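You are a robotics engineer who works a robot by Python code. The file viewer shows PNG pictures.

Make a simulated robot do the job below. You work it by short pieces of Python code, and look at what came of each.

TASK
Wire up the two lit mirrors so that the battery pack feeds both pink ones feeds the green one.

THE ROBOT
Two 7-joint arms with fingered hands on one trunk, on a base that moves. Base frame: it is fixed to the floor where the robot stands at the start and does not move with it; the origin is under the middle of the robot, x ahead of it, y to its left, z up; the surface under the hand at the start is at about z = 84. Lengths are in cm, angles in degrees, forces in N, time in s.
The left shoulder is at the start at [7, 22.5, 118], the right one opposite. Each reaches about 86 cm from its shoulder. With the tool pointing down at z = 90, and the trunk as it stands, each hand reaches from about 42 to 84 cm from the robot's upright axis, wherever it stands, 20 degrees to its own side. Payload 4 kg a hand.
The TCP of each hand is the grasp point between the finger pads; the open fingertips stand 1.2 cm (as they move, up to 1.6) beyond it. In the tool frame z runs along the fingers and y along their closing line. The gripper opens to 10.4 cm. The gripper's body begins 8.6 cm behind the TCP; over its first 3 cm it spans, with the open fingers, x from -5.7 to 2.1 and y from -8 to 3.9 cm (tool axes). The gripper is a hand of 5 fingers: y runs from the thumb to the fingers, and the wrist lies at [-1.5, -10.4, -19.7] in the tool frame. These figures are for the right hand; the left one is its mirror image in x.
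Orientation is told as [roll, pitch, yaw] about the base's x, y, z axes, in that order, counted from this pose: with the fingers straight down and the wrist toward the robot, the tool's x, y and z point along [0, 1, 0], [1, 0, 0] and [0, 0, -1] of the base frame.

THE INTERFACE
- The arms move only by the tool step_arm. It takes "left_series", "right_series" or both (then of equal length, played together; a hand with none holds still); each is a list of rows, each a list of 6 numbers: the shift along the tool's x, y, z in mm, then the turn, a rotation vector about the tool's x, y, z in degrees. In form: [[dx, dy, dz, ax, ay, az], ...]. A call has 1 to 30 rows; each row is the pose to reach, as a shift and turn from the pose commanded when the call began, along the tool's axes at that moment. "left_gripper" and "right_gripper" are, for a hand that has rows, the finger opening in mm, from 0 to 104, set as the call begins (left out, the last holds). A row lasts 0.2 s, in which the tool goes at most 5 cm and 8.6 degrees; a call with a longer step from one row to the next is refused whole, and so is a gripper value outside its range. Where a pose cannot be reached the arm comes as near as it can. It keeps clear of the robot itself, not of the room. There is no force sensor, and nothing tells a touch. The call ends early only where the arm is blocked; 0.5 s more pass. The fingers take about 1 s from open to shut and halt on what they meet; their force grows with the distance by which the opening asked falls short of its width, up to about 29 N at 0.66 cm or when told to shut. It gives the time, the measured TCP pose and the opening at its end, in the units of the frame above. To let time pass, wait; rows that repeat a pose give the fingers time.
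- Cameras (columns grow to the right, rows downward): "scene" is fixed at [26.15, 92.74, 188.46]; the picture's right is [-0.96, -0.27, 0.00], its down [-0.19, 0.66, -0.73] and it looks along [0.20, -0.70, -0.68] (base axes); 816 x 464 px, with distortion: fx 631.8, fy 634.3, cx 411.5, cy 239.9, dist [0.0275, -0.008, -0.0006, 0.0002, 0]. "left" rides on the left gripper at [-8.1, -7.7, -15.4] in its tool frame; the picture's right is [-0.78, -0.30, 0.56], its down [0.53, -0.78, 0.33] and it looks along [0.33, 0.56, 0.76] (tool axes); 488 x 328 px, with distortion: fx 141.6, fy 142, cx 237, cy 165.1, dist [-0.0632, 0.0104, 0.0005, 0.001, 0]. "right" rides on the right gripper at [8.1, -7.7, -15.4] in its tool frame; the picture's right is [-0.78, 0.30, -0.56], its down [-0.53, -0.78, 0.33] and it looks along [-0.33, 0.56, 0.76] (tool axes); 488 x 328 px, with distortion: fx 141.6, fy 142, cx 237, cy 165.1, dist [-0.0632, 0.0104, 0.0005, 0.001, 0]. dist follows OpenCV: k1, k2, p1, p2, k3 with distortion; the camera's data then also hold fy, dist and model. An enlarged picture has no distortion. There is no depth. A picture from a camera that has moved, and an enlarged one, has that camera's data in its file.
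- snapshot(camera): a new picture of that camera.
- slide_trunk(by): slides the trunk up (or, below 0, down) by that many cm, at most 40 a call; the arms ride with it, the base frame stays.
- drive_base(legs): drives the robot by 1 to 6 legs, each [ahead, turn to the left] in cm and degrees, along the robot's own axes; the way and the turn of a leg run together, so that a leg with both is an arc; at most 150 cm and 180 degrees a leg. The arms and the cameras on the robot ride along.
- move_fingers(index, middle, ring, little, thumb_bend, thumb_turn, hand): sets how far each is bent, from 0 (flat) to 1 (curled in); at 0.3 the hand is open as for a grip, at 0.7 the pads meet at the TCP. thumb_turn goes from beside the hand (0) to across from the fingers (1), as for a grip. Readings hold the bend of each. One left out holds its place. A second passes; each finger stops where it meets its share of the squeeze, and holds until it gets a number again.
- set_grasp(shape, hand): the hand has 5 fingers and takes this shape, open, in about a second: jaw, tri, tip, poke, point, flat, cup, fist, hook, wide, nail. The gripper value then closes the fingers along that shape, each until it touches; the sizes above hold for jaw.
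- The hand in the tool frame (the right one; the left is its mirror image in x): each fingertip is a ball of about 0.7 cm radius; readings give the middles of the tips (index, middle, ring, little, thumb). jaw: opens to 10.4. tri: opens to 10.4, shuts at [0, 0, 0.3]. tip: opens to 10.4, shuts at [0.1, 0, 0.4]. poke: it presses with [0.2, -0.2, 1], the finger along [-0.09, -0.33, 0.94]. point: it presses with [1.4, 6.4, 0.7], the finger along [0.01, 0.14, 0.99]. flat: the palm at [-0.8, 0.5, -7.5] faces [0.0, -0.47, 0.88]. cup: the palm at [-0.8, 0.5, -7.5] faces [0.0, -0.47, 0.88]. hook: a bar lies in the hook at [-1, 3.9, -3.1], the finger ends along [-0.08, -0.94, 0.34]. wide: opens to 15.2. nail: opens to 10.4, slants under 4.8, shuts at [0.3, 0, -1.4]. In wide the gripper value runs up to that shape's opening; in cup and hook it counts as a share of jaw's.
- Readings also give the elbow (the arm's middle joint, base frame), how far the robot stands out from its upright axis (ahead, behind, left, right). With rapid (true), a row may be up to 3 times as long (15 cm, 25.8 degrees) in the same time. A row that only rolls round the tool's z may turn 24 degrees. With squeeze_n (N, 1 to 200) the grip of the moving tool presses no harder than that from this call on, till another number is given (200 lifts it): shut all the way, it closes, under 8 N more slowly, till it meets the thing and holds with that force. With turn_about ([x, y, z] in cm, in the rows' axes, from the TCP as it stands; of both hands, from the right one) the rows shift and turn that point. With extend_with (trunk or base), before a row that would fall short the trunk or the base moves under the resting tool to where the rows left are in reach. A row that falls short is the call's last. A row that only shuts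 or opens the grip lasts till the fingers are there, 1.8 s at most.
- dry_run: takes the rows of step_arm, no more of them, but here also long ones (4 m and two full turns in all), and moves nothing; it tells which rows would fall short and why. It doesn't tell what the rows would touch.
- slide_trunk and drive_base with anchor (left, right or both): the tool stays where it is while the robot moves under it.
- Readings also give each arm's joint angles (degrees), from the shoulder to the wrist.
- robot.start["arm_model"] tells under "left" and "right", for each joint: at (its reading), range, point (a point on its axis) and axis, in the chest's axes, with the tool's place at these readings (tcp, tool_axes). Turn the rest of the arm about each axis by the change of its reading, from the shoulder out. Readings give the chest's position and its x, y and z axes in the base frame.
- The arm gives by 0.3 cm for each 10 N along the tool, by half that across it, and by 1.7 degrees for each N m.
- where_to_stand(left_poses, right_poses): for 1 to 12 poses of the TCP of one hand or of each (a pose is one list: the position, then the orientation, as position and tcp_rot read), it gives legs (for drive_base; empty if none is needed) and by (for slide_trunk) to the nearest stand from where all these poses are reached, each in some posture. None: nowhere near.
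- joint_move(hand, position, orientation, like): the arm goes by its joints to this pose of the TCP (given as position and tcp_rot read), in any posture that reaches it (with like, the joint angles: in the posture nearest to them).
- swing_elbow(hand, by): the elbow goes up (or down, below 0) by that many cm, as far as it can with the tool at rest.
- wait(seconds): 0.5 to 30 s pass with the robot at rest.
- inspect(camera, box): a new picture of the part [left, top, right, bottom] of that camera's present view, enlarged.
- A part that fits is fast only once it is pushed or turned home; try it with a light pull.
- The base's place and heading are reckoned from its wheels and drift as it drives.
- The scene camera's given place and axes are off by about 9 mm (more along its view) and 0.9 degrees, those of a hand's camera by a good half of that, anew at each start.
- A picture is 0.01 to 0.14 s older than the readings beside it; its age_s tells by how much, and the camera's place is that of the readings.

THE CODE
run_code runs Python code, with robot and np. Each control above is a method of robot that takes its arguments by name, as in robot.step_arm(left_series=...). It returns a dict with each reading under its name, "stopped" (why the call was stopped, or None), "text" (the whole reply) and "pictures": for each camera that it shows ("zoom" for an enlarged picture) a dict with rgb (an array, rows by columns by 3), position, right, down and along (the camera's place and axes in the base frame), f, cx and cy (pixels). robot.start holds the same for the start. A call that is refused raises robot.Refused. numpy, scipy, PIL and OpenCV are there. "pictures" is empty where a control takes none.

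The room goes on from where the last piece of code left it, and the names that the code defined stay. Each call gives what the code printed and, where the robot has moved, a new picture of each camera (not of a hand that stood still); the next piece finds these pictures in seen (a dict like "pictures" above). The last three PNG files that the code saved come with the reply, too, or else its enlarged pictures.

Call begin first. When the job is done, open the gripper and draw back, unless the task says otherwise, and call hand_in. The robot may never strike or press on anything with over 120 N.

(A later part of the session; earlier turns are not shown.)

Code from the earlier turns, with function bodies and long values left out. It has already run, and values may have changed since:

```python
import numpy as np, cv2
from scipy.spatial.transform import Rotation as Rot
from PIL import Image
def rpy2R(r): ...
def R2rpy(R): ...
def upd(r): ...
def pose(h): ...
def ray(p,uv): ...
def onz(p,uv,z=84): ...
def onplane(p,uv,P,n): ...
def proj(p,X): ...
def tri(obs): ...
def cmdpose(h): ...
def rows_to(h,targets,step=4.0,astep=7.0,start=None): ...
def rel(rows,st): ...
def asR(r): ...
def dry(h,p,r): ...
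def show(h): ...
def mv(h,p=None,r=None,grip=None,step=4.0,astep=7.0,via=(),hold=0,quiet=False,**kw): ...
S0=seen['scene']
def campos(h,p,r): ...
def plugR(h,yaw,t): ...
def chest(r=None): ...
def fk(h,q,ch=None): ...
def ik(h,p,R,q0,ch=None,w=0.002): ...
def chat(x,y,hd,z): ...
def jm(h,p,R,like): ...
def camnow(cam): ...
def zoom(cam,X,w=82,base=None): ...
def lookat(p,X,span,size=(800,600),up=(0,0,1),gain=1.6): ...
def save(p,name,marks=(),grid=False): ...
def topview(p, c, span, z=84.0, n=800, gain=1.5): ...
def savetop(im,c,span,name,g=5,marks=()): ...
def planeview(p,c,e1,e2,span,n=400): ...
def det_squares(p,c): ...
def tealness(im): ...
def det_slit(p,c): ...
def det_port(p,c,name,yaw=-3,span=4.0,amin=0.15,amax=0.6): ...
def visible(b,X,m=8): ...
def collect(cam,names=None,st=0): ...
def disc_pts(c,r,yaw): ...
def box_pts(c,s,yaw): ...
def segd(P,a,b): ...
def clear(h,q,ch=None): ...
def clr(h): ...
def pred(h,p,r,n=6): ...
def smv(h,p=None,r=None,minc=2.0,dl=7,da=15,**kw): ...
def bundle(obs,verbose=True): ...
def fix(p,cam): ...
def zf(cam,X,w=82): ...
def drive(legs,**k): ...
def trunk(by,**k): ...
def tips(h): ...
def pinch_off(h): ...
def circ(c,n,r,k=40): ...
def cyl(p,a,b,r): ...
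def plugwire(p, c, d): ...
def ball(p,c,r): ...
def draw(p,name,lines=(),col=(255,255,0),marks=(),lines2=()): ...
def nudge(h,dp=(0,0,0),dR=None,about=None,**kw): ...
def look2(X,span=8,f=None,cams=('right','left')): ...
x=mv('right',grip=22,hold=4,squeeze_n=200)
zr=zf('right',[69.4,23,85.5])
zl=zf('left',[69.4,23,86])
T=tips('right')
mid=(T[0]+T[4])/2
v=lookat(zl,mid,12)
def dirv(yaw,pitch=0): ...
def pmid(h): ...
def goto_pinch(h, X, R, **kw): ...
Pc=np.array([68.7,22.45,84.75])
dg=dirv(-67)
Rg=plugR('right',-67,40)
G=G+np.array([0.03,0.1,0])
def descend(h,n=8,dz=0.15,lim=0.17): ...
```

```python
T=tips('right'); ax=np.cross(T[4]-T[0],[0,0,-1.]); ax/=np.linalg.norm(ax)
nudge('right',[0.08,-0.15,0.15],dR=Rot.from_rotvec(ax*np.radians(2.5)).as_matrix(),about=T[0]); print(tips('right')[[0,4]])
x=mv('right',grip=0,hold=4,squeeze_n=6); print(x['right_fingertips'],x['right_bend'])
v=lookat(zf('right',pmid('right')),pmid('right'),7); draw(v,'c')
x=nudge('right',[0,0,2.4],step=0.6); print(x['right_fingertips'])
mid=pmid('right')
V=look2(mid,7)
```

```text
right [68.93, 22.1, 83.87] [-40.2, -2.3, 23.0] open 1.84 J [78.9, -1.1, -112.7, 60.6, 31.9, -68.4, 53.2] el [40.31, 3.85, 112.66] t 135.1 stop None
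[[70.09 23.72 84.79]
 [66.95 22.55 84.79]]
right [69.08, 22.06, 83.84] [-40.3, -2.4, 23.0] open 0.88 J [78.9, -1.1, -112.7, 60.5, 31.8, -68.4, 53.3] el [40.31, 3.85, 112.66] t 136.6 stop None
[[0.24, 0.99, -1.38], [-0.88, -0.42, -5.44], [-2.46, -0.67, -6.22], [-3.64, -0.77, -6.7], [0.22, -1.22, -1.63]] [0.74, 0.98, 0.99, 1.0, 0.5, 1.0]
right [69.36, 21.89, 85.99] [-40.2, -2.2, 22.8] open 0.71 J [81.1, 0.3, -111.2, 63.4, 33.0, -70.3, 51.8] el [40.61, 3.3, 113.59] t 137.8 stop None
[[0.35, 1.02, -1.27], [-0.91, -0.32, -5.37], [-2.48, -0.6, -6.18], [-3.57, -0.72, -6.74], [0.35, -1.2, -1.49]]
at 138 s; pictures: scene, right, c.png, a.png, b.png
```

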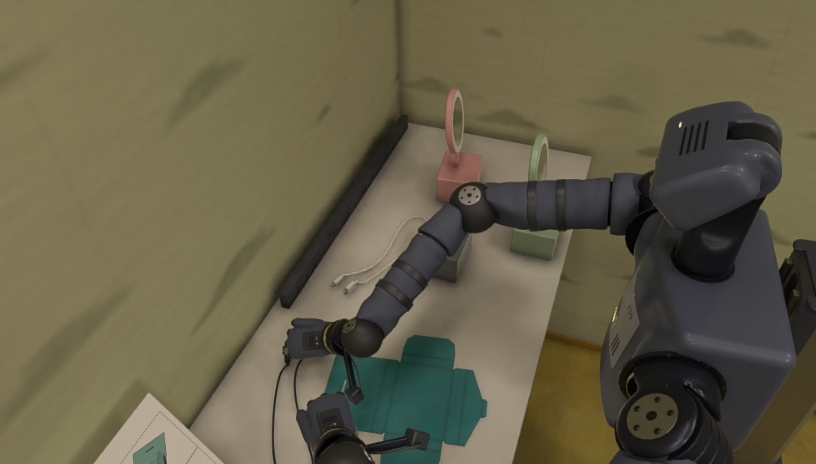

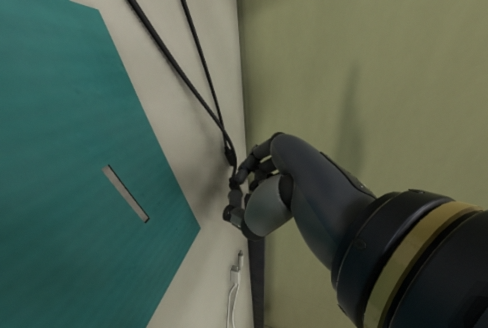

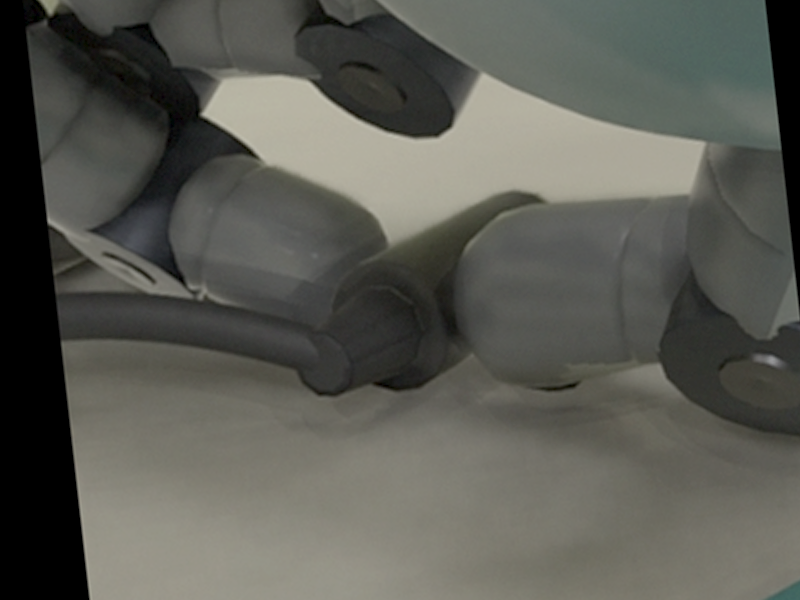

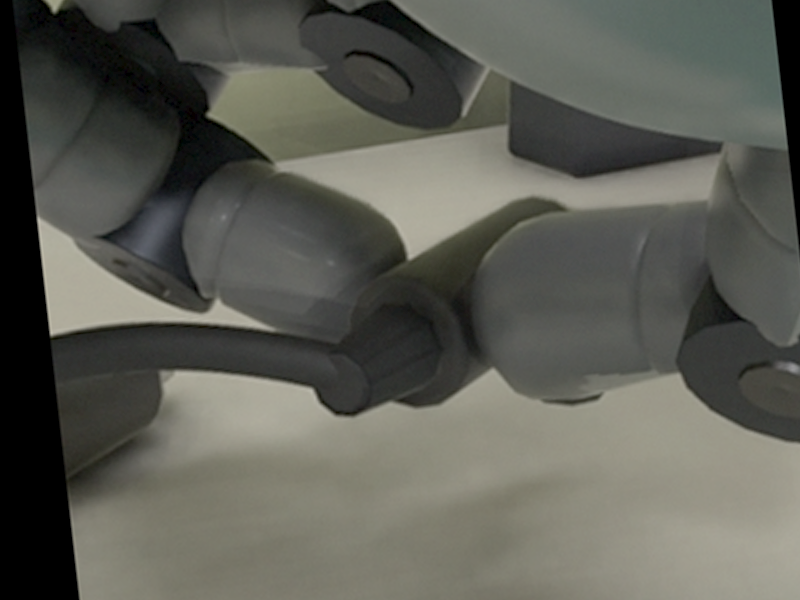

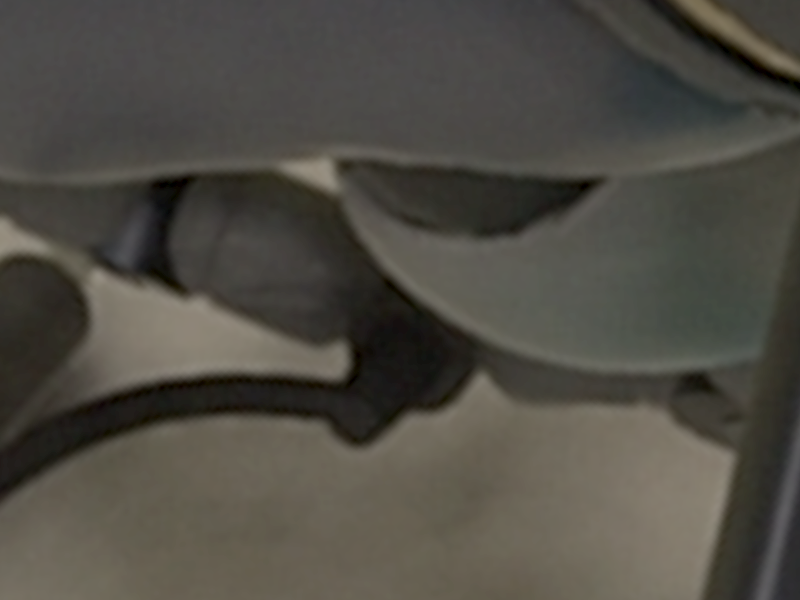

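```python
BOX={'right':[197,160,279,215],'left':[195,160,277,215]}
def own(h): return fix(robot.inspect(camera=h,box=BOX[h])['pictures']['zoom'],h)
def tile(ps,name,cols=2,gain=1.7,sc=1):
    ims=[np.clip(255*(p['rgb']/255.)**(1/gain),0,255).astype(np.uint8) if isinstance(p,dict) else p for p in ps]
    while len(ims)%cols: ims.append(np.zeros_like(ims[0]))
    im=np.vstack([np.hstack(ims[i:i+cols]) for i in range(0,len(ims),cols)])
    if sc!=1: im=cv2.resize(im,None,fx=sc,fy=sc,interpolation=cv2.INTER_CUBIC)
    Image.fromarray(im).save(name+'.png')
o=[own('right')]
x=upd(robot.wait(seconds=4)); o.append(own('right')); print(x['right_fingertips'][0],x['right_fingertips'][4],x['right_opening'])
x=mv('right',grip=0,hold=4,squeeze_n=12,quiet=True); o.append(own('right')); print(x['right_fingertips'][0],x['right_fingertips'][4],x['right_opening'])
x=upd(robot.wait(seconds=5)); o.append(own('right')); print(x['right_fingertips'][0],x['right_fingertips'][4],x['right_opening'])
tile(o,'a')
```

```text
[0.35, 1.02, -1.27] [0.35, -1.2, -1.49] 0.71
[0.39, 0.98, -1.43] [0.35, -1.2, -1.49] 0.71
[0.39, 0.98, -1.43] [0.35, -1.2, -1.49] 0.71
at 148 s; pictures: scene, a.png
```

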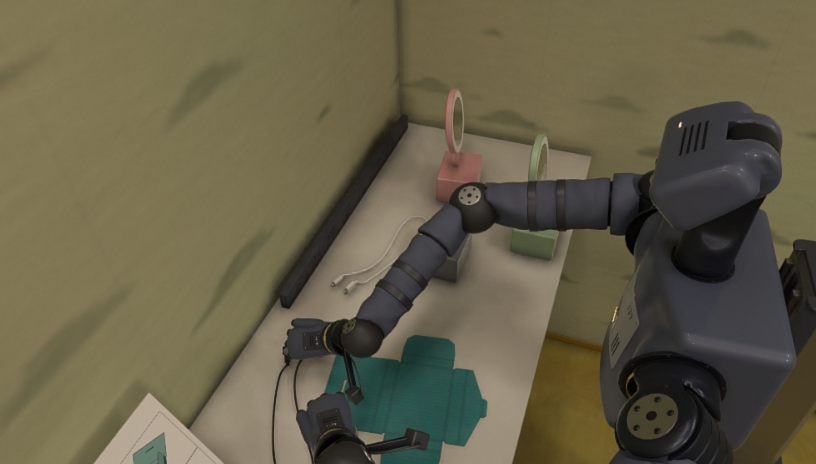

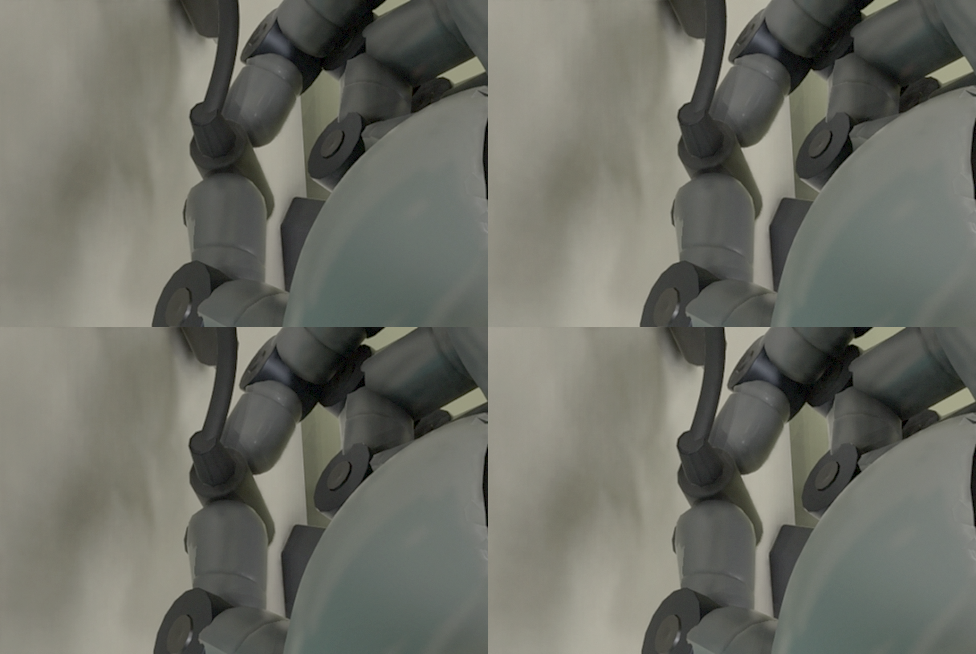

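```python
mv('left',[42,52,104],[0,-15,-35])
smv('right',[66,24,98],plugR('right',-65,40),step=2.5)
trunk(18)
smv('right',[62,24,130],plugR('right',-60,40),step=2.5)
o=[o[-1],own('right')]; tile(o,'a')
```

```text
left [42.18, 51.77, 103.91] [-0.1, -15.1, -35.1] open 0.91 J [45.3, 101.3, -48.1, 136.2, 90.5, -30.8, 4.2] el [5.08, 78.49, 124.01] t 149.8 stop None
right [66.19, 23.99, 98.08] [-39.9, -0.2, 24.9] open 0.71 J [93.7, 3.4, -103.8, 77.4, 43.5, -81.4, 45.0] el [40.91, 1.58, 120.68] t 152.1 stop None
   clear [(11.4, 'knuck', 'bwall'), (12.7, 'upper', 'gring'), (15.2, 'thumb', 'table')]
chest [0.98, 23.73, 137.08] None
right [62.26, 23.84, 129.96] [-39.8, 0.2, 30.0] open 0.6 J [106.5, 8.5, -94.5, 88.2, 54.2, -89.0, 36.5] el [40.04, -1.85, 146.13] t 158.7 stop None
   clear [(15.4, 'knuck', 'bwall'), (20.3, 'wrist', 'bwall'), (21.6, 'thumb', 'bwall')]
at 159 s; pictures: scene, right, left, a.png
```

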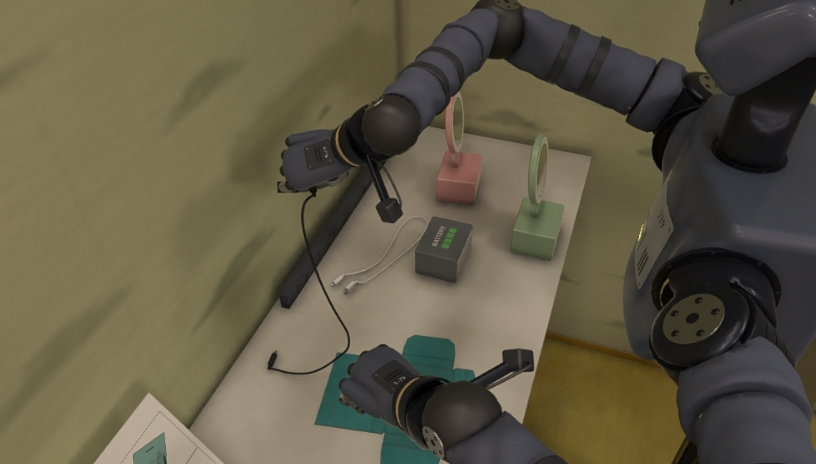

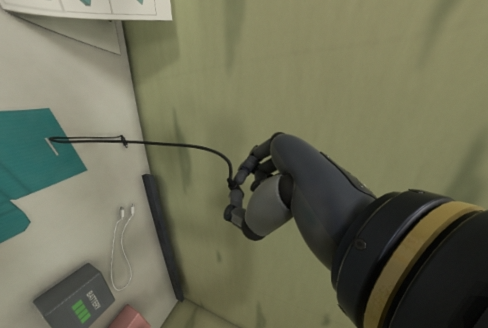

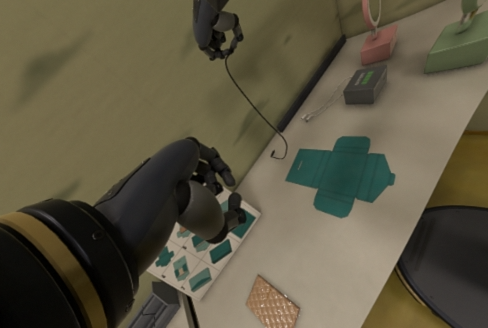

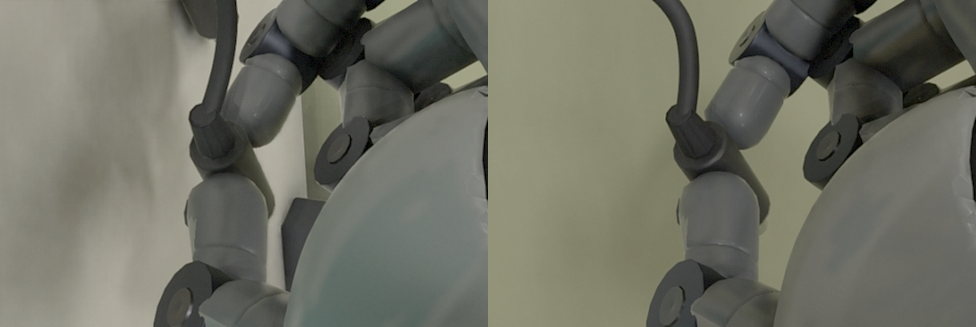

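```python
x=mv('right',grip=0,hold=3,squeeze_n=20); o.append(own('right'))
smv('right',[58,18,146],plugR('right',-60,42),step=2.5)
o.append(own('right')); tile(o,'a')
```

```text
right [62.1, 23.95, 129.95] [-40.1, 0.1, 30.1] open 0.56 J [106.5, 8.5, -94.5, 88.2, 54.2, -89.0, 36.5] el [39.86, -1.39, 146.01] t 160.1 stop None
right [58.07, 18.01, 146.13] [-42.0, 0.2, 30.1] open 0.57 J [121.3, 16.2, -84.9, 89.8, 66.5, -98.0, 23.6] el [35.75, -5.82, 154.11] t 163.9 stop None
   clear [(19.2, 'knuck', 'bwall'), (24.2, 'wrist', 'bwall'), (25.3, 'thumb', 'bwall')]
at 165 s; pictures: scene, right, a.png
```

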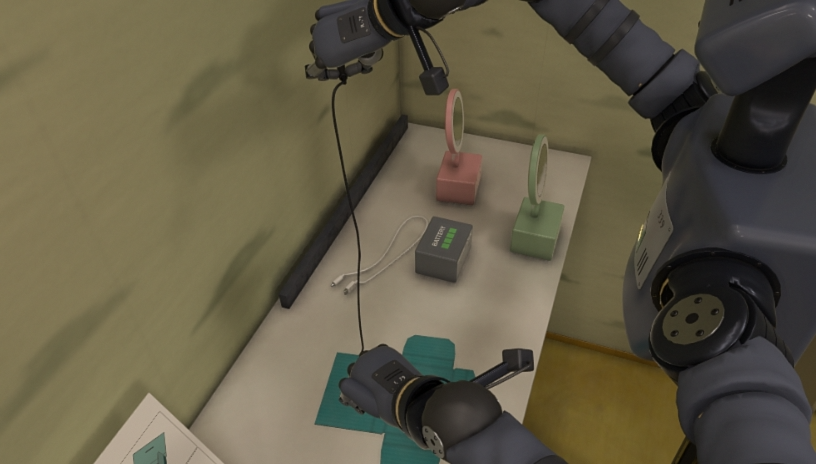

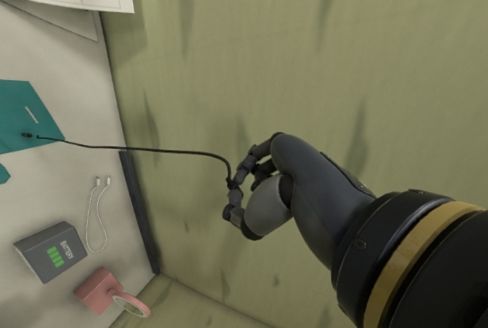

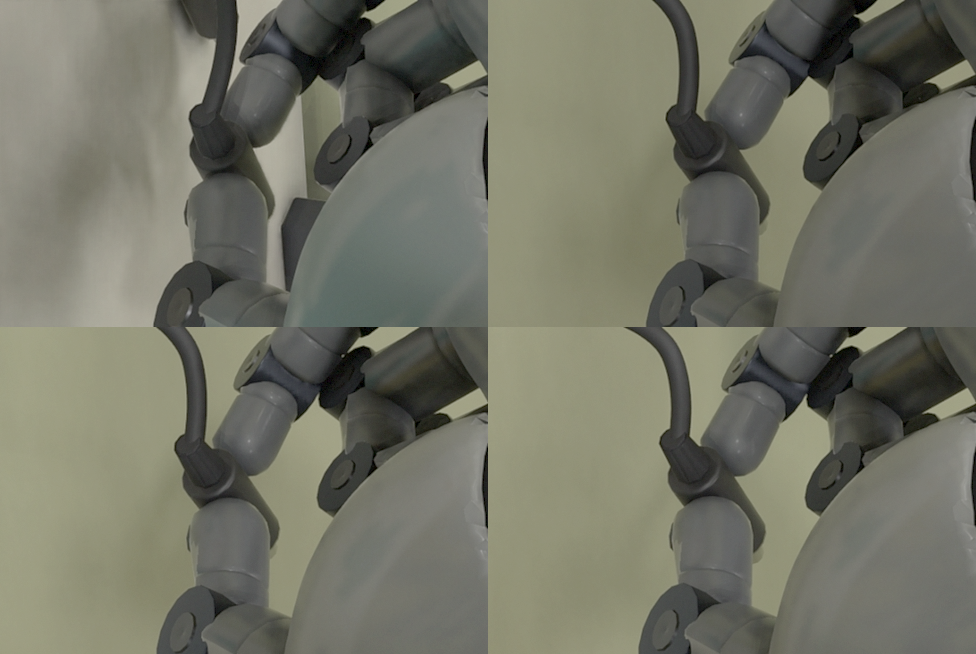

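```python
nudge('right',[0,0,3],step=1.5)
smv('right',[58,2,149],plugR('right',-60,42),step=2)
drive([[-21,0]])
```

```text
right [58.07, 18.09, 148.92] [-42.0, 0.2, 30.1] open 0.57 J [123.4, 15.0, -83.2, 85.7, 67.8, -99.1, 20.1] el [35.23, -5.04, 154.75] t 169.0 stop None
right [57.92, 1.88, 149.14] [-42.0, 0.2, 30.2] open 0.57 J [123.1, 39.7, -82.2, 98.2, 69.1, -95.3, 8.5] el [30.67, -17.86, 151.64] t 173.2 stop None
   clear [(18.2, 'knuck', 'bwall'), (23.1, 'wrist', 'bwall'), (24.3, 'thumb', 'bwall')]
base [-20.37, 23.75, 0.5] None [-20.54, 23.59, 136.91]
left [20.7, 51.57, 121.99] [0.2, -15.2, -35.1] open 0.91 J [47.6, 101.2, -48.5, 136.2, 91.8, -32.4, 3.8] el [-16.19, 78.68, 141.02] t 175.6 stop None
right [36.45, 1.68, 149.34] [-42.1, 0.1, 30.1] open 0.57 J [123.1, 39.6, -82.2, 98.1, 69.1, -95.4, 8.5] el [9.72, -18.41, 151.66] t 175.6 stop None
at 176 s; pictures: scene, right, left
```

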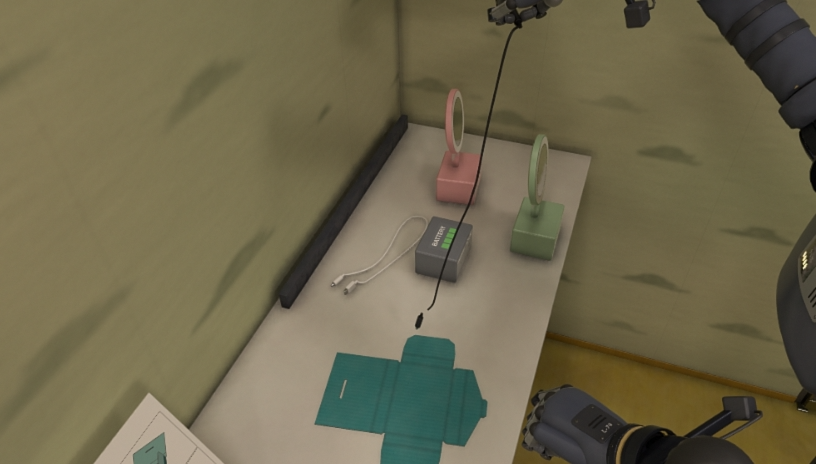

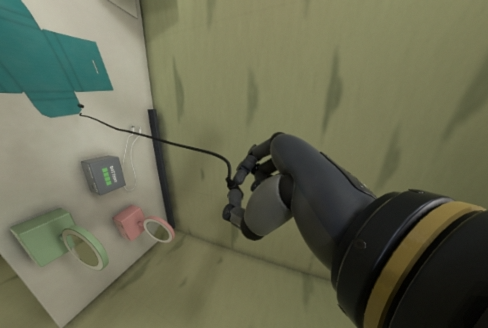

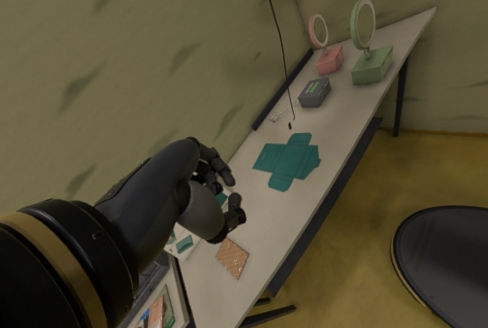

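```python
x=upd(robot.wait(seconds=6))
zs=zoom('scene',[37,10,90],w=200); zl=zf('left',[37,10,90],w=120)
draw(lookat(zs,[37,10,90],40),'a'); draw(lookat(zl,[37,10,90],40),'b'); o.append(own('right')); tile(o[-2:],'c')
```

```text
at 188 s; pictures: scene, a.png, b.png, c.png
```

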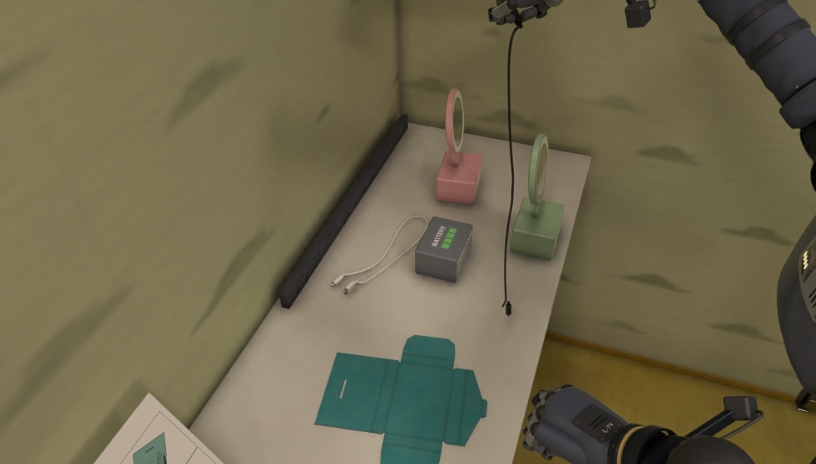

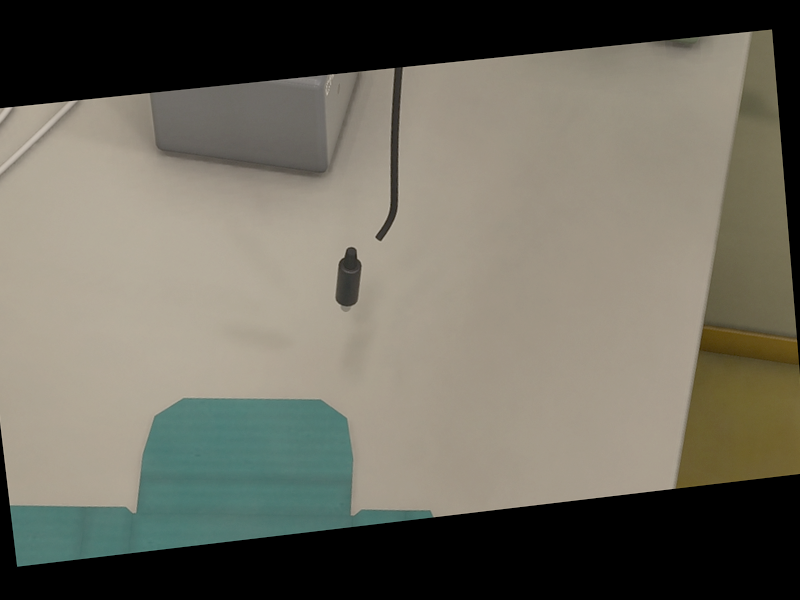

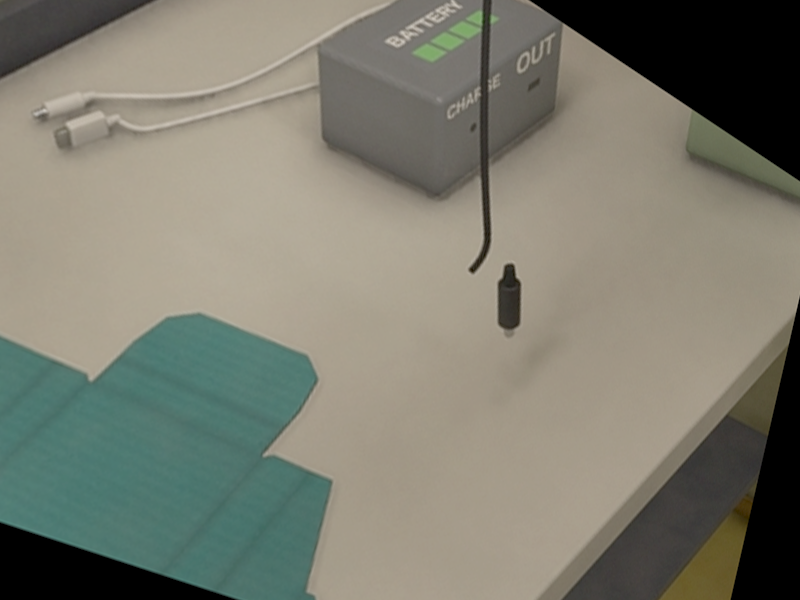

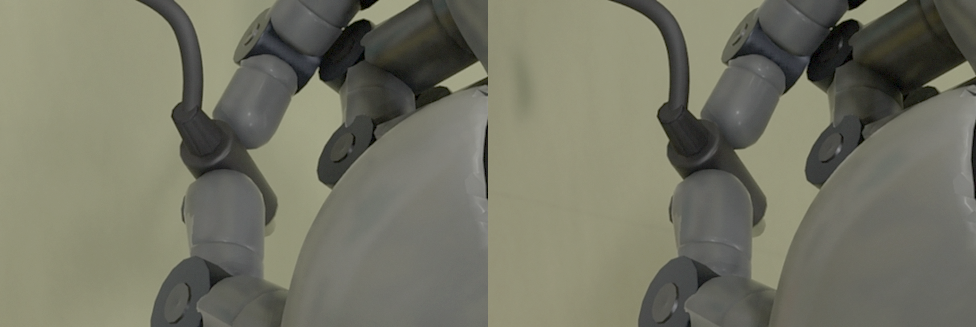

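```python
nudge('right',[1,0,-4.5],step=0.6,hold=8)
zs=zoom('scene',[37,10,86],w=200); zl=zf('left',[37,10,86],w=120)
va=lookat(zs,[37,10,86],30); vb=lookat(zl,[37,10,86],30); draw(va,'a'); draw(vb,'b')
```

```text
right [37.61, 1.72, 144.58] [-41.9, 0.1, 30.2] open 0.56 J [118.5, 41.7, -83.6, 102.8, 65.4, -92.8, 12.0] el [9.84, -19.29, 149.47] t 195.3 stop None
at 195 s; pictures: scene, right, a.png, b.png
```

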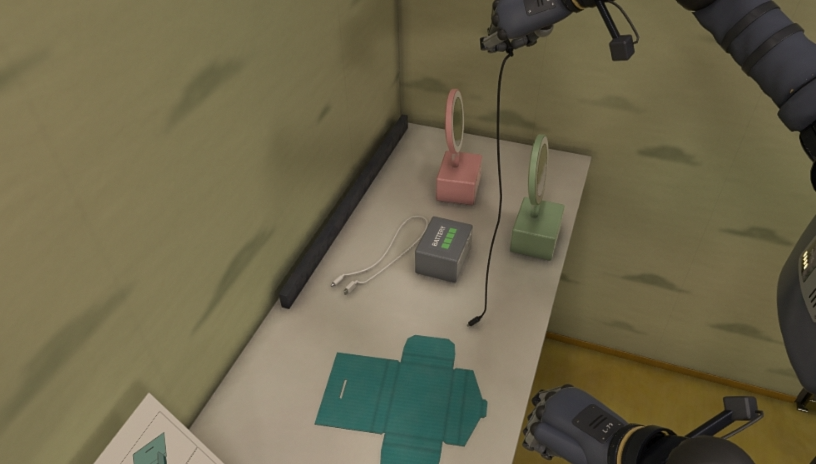

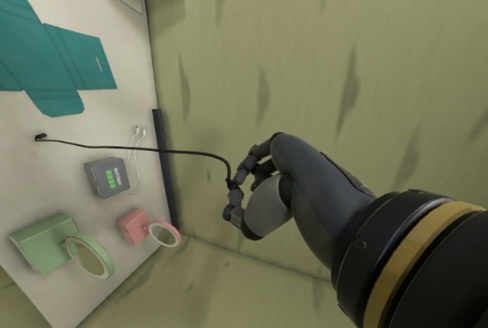

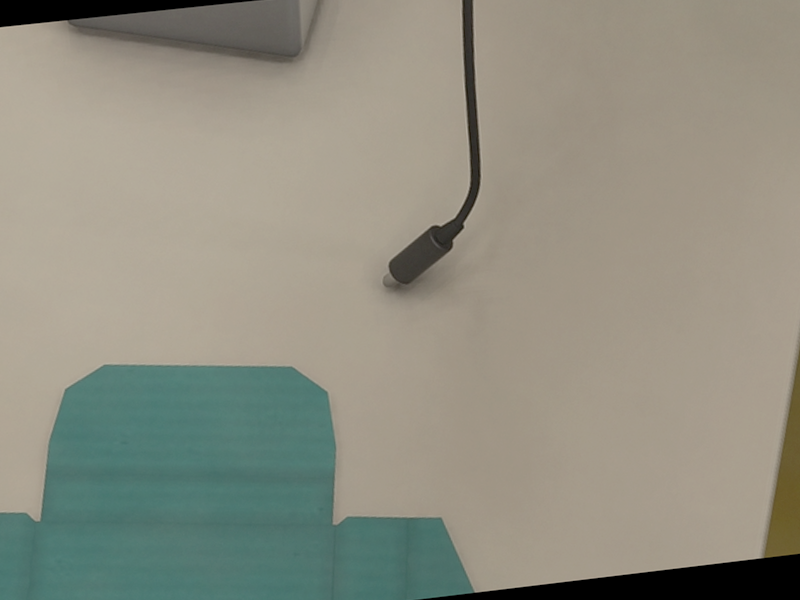

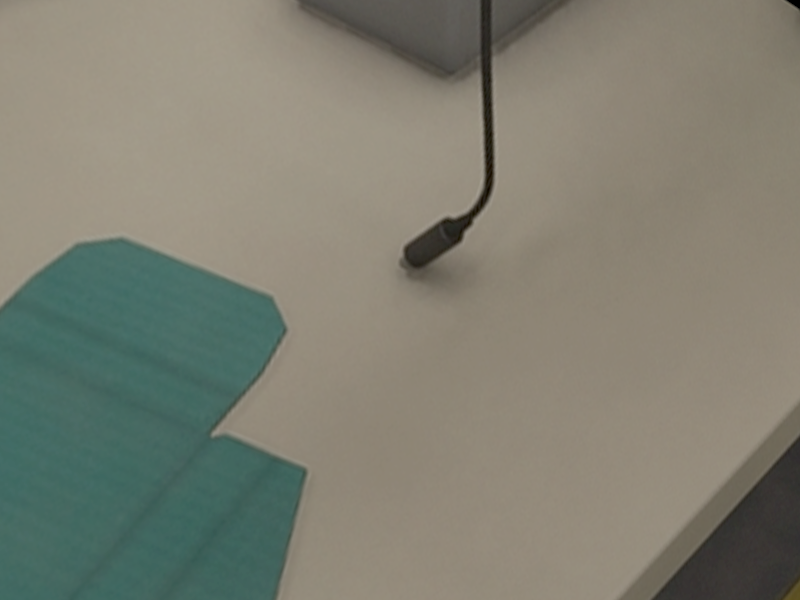

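```python
nudge('right',[-3,8,-2],step=1.0,quiet=True)
nudge('right',[-4,3,-9],step=1.0)
def sview(X,span=40,name='a',w=None):
    w=w or int(np.clip(span*631/np.linalg.norm(np.array(X)-S0['position'])*1.5,136,800))
    v=lookat(zoom('scene',X,w=w,base=S0),X,span); draw(v,name); return v
sview([35,8,88])
```

```text
right [30.58, 12.85, 133.77] [-42.1, 0.2, 30.1] open 0.56 J [112.1, 29.0, -88.6, 119.9, 59.9, -101.2, 40.9] el [14.76, -12.89, 148.25] t 200.5 stop None
at 201 s; pictures: scene, right, a.png
```

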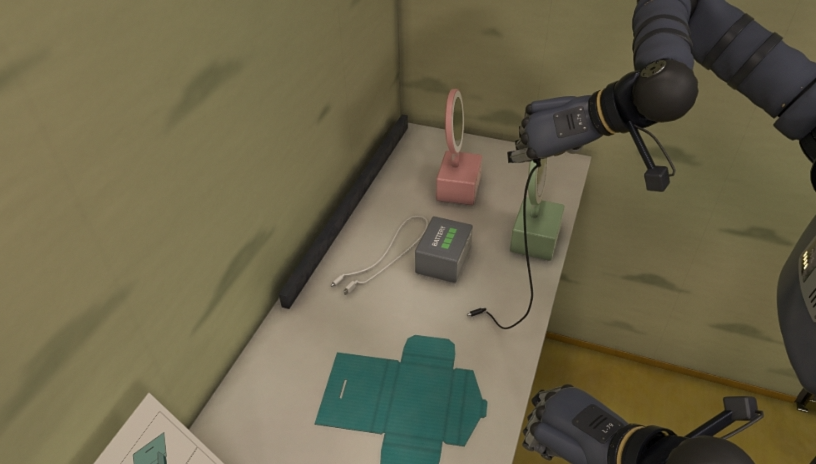

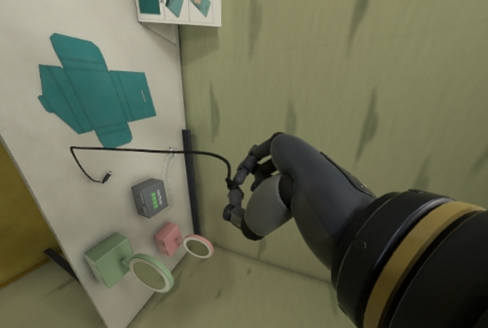

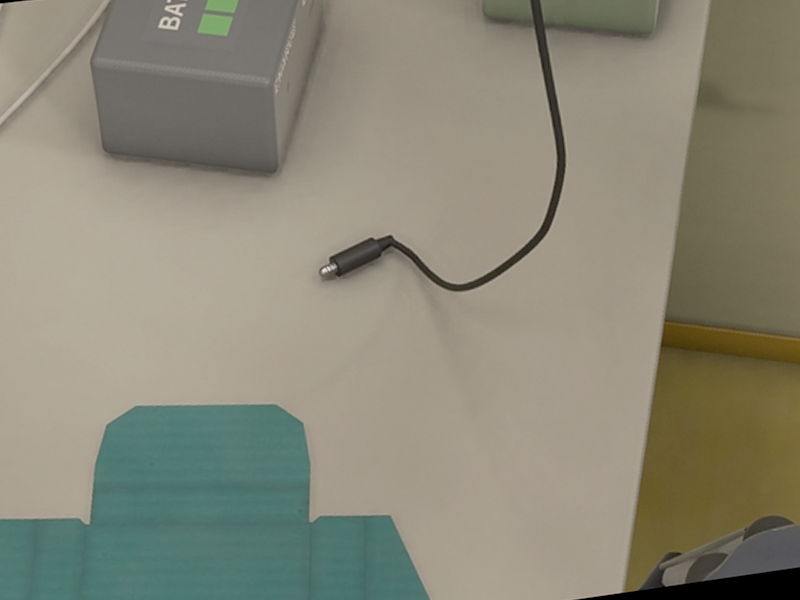

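```python
nudge('right',[1,10,5],step=1.2)
sview([35,8,88])
```

```text
right [31.69, 22.69, 138.49] [-42.1, 0.2, 30.1] open 0.56 J [119.4, 11.2, -89.0, 101.6, 66.7, -100.7, 40.7] el [15.72, -3.18, 152.86] t 205.3 stop None
at 206 s; pictures: scene, right, a.png
```

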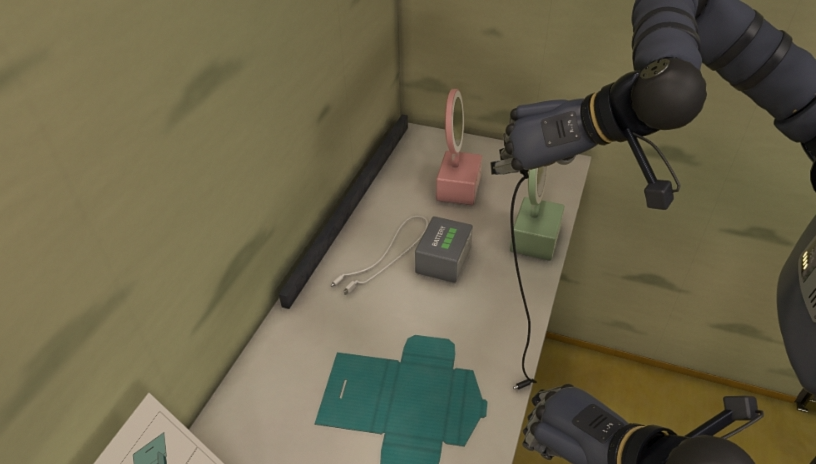

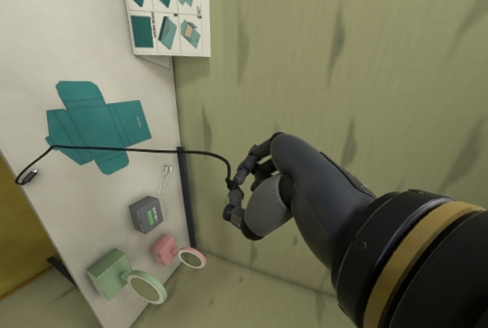

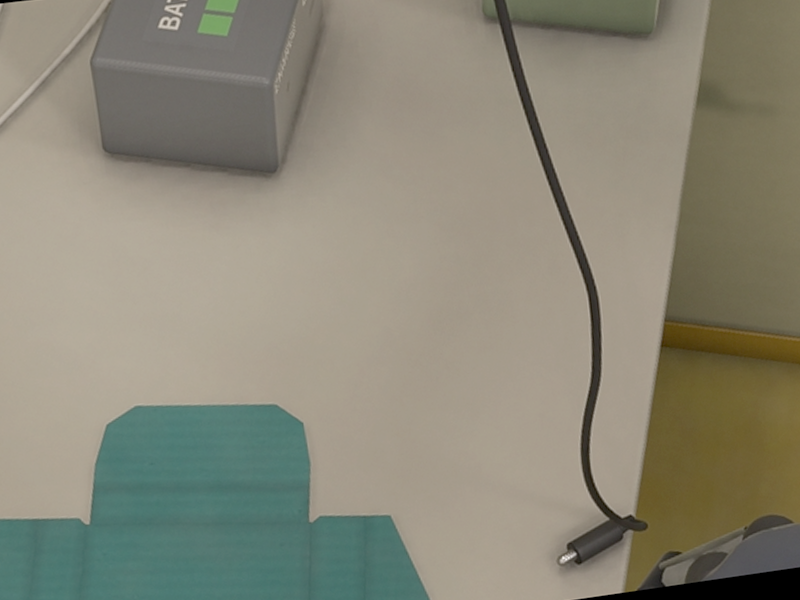

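```python
nudge('right',[1,-4,7.5],step=1.0,quiet=True)
nudge('right',[6,-16,0.5],step=0.8,hold=5)
sview([37,8,88])
```

```text
right [38.69, 2.68, 146.59] [-42.0, 0.2, 30.2] open 0.56 J [121.7, 38.6, -86.1, 98.0, 67.5, -91.5, 10.9] el [10.05, -17.85, 151.37] t 213.6 stop None
at 214 s; pictures: scene, right, a.png
```

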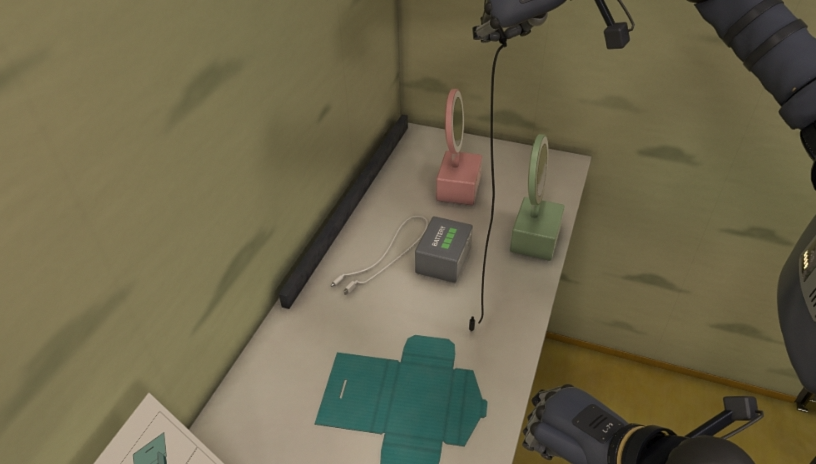

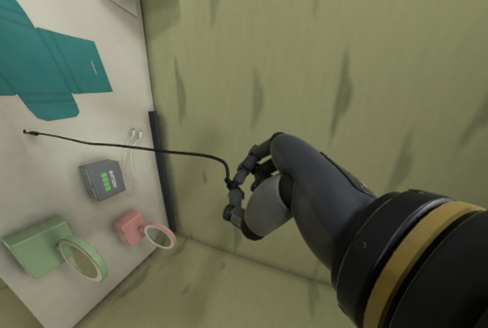

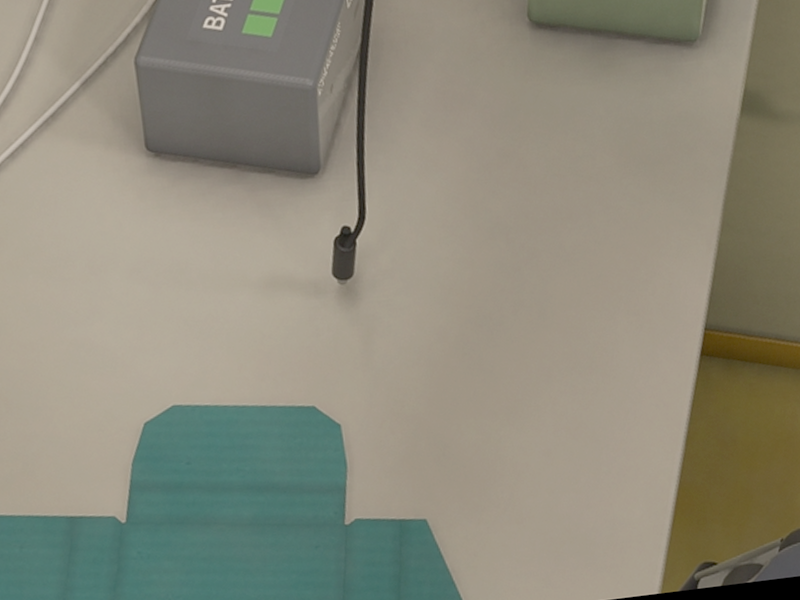

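```python
nudge('right',[1,2,-1.5],step=0.7,hold=4,quiet=True)
nudge('right',[-1,-2,-4],step=0.8,quiet=True)
nudge('right',[-2,-4,-12],step=1.5)
sview([37,8,88])
```

```text
right [36.69, -1.37, 129.23] [-42.1, 0.1, 30.1] open 0.56 J [106.8, 52.8, -94.9, 119.6, 50.3, -82.3, 24.8] el [7.76, -23.98, 142.88] t 224.2 stop None
at 224 s; pictures: scene, right, a.png
```

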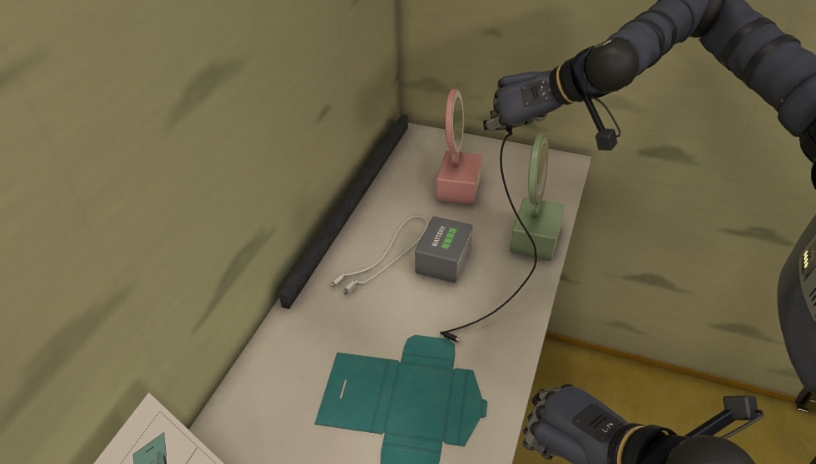

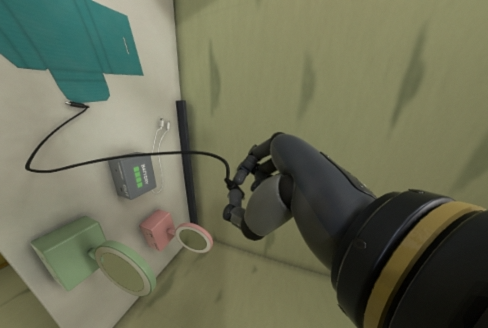

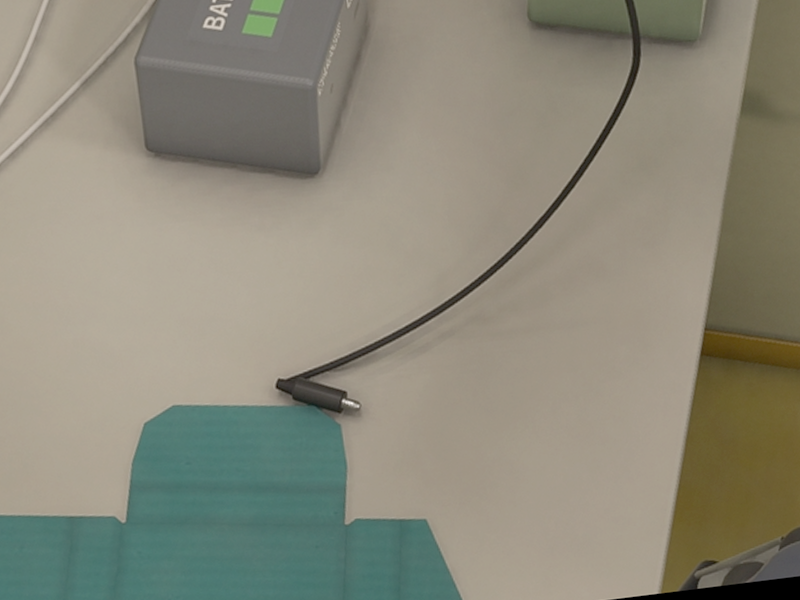

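```python
nudge('right',[3,2,10],step=1.2,quiet=True)
nudge('right',[3,1,7],step=0.6,hold=6)
sview([37,8,88],name='a')
nudge('right',[-2,0,-1.2],step=0.3,quiet=True)
nudge('right',[-4,0,-2.8],step=0.4,hold=3)
sview([37,8,88],name='b')
```

```text
right [42.66, 1.74, 146.07] [-42.1, 0.3, 30.2] open 0.56 J [119.6, 36.7, -87.3, 90.3, 65.5, -86.9, 6.4] el [11.02, -16.82, 150.33] t 231.2 stop None
right [36.69, 1.66, 142.19] [-42.0, 0.1, 30.1] open 0.56 J [119.1, 43.9, -87.6, 108.0, 65.2, -90.8, 16.3] el [9.06, -20.3, 149.25] t 237.1 stop None
at 238 s; pictures: scene, right, a.png, b.png
```

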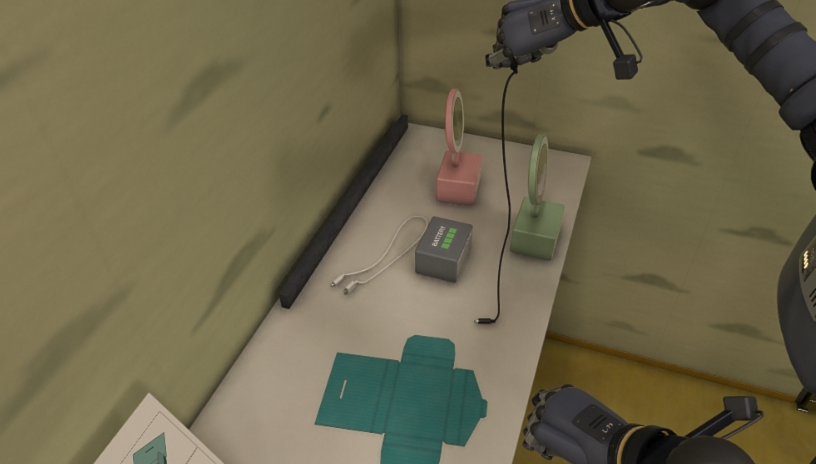

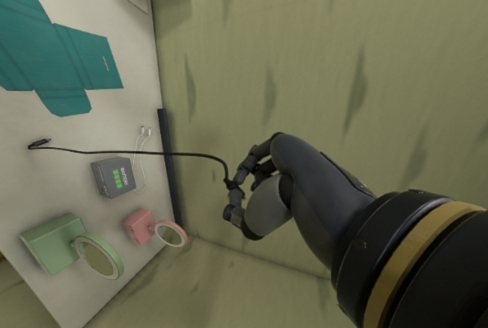

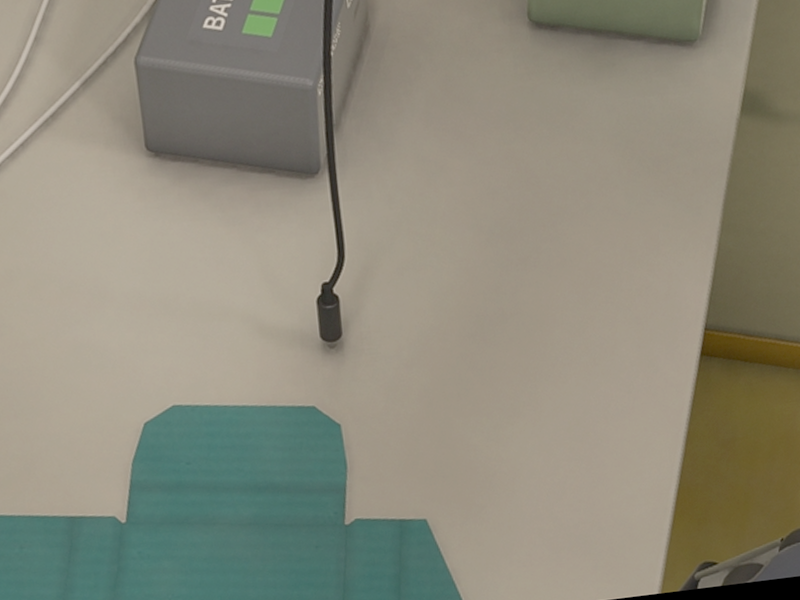

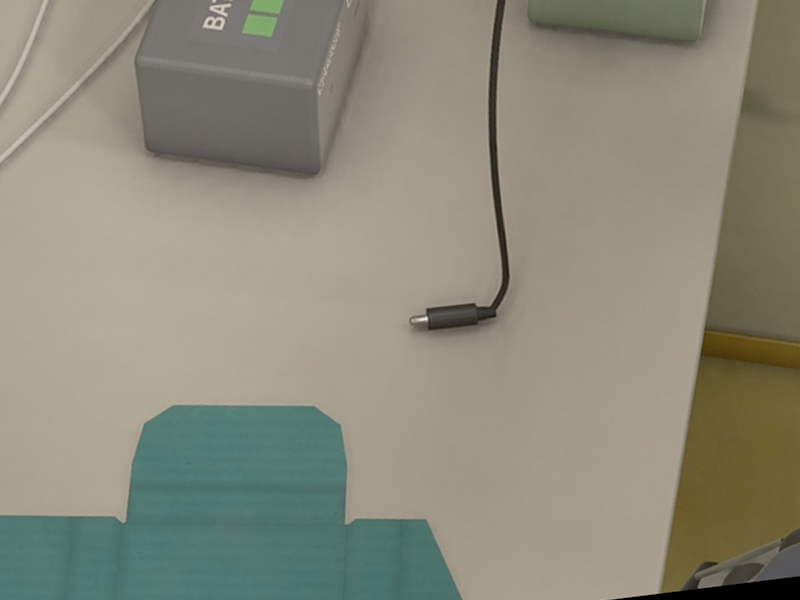

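```python
smv('right',[36,-2,131],plugR('right',-45,42),step=1.5,astep=4)
sview([33,2,90],name='a',span=50)
trunk(-10)
sview([33,2,90],name='b',span=50)
```

```text
right [35.77, -2.1, 131.02] [-41.6, 0.0, 45.1] open 0.56 J [108.3, 62.1, -91.6, 122.0, 58.9, -69.8, 7.0] el [3.33, -27.19, 142.24] t 241.4 stop None
   clear [(24.4, 'thumb', 'gring'), (26.8, 'upper', 'rwall'), (28.1, 'wrist', 'gring')]
chest [-20.24, 23.52, 126.9] None
at 244 s; pictures: scene, right, left, a.png, b.png
```

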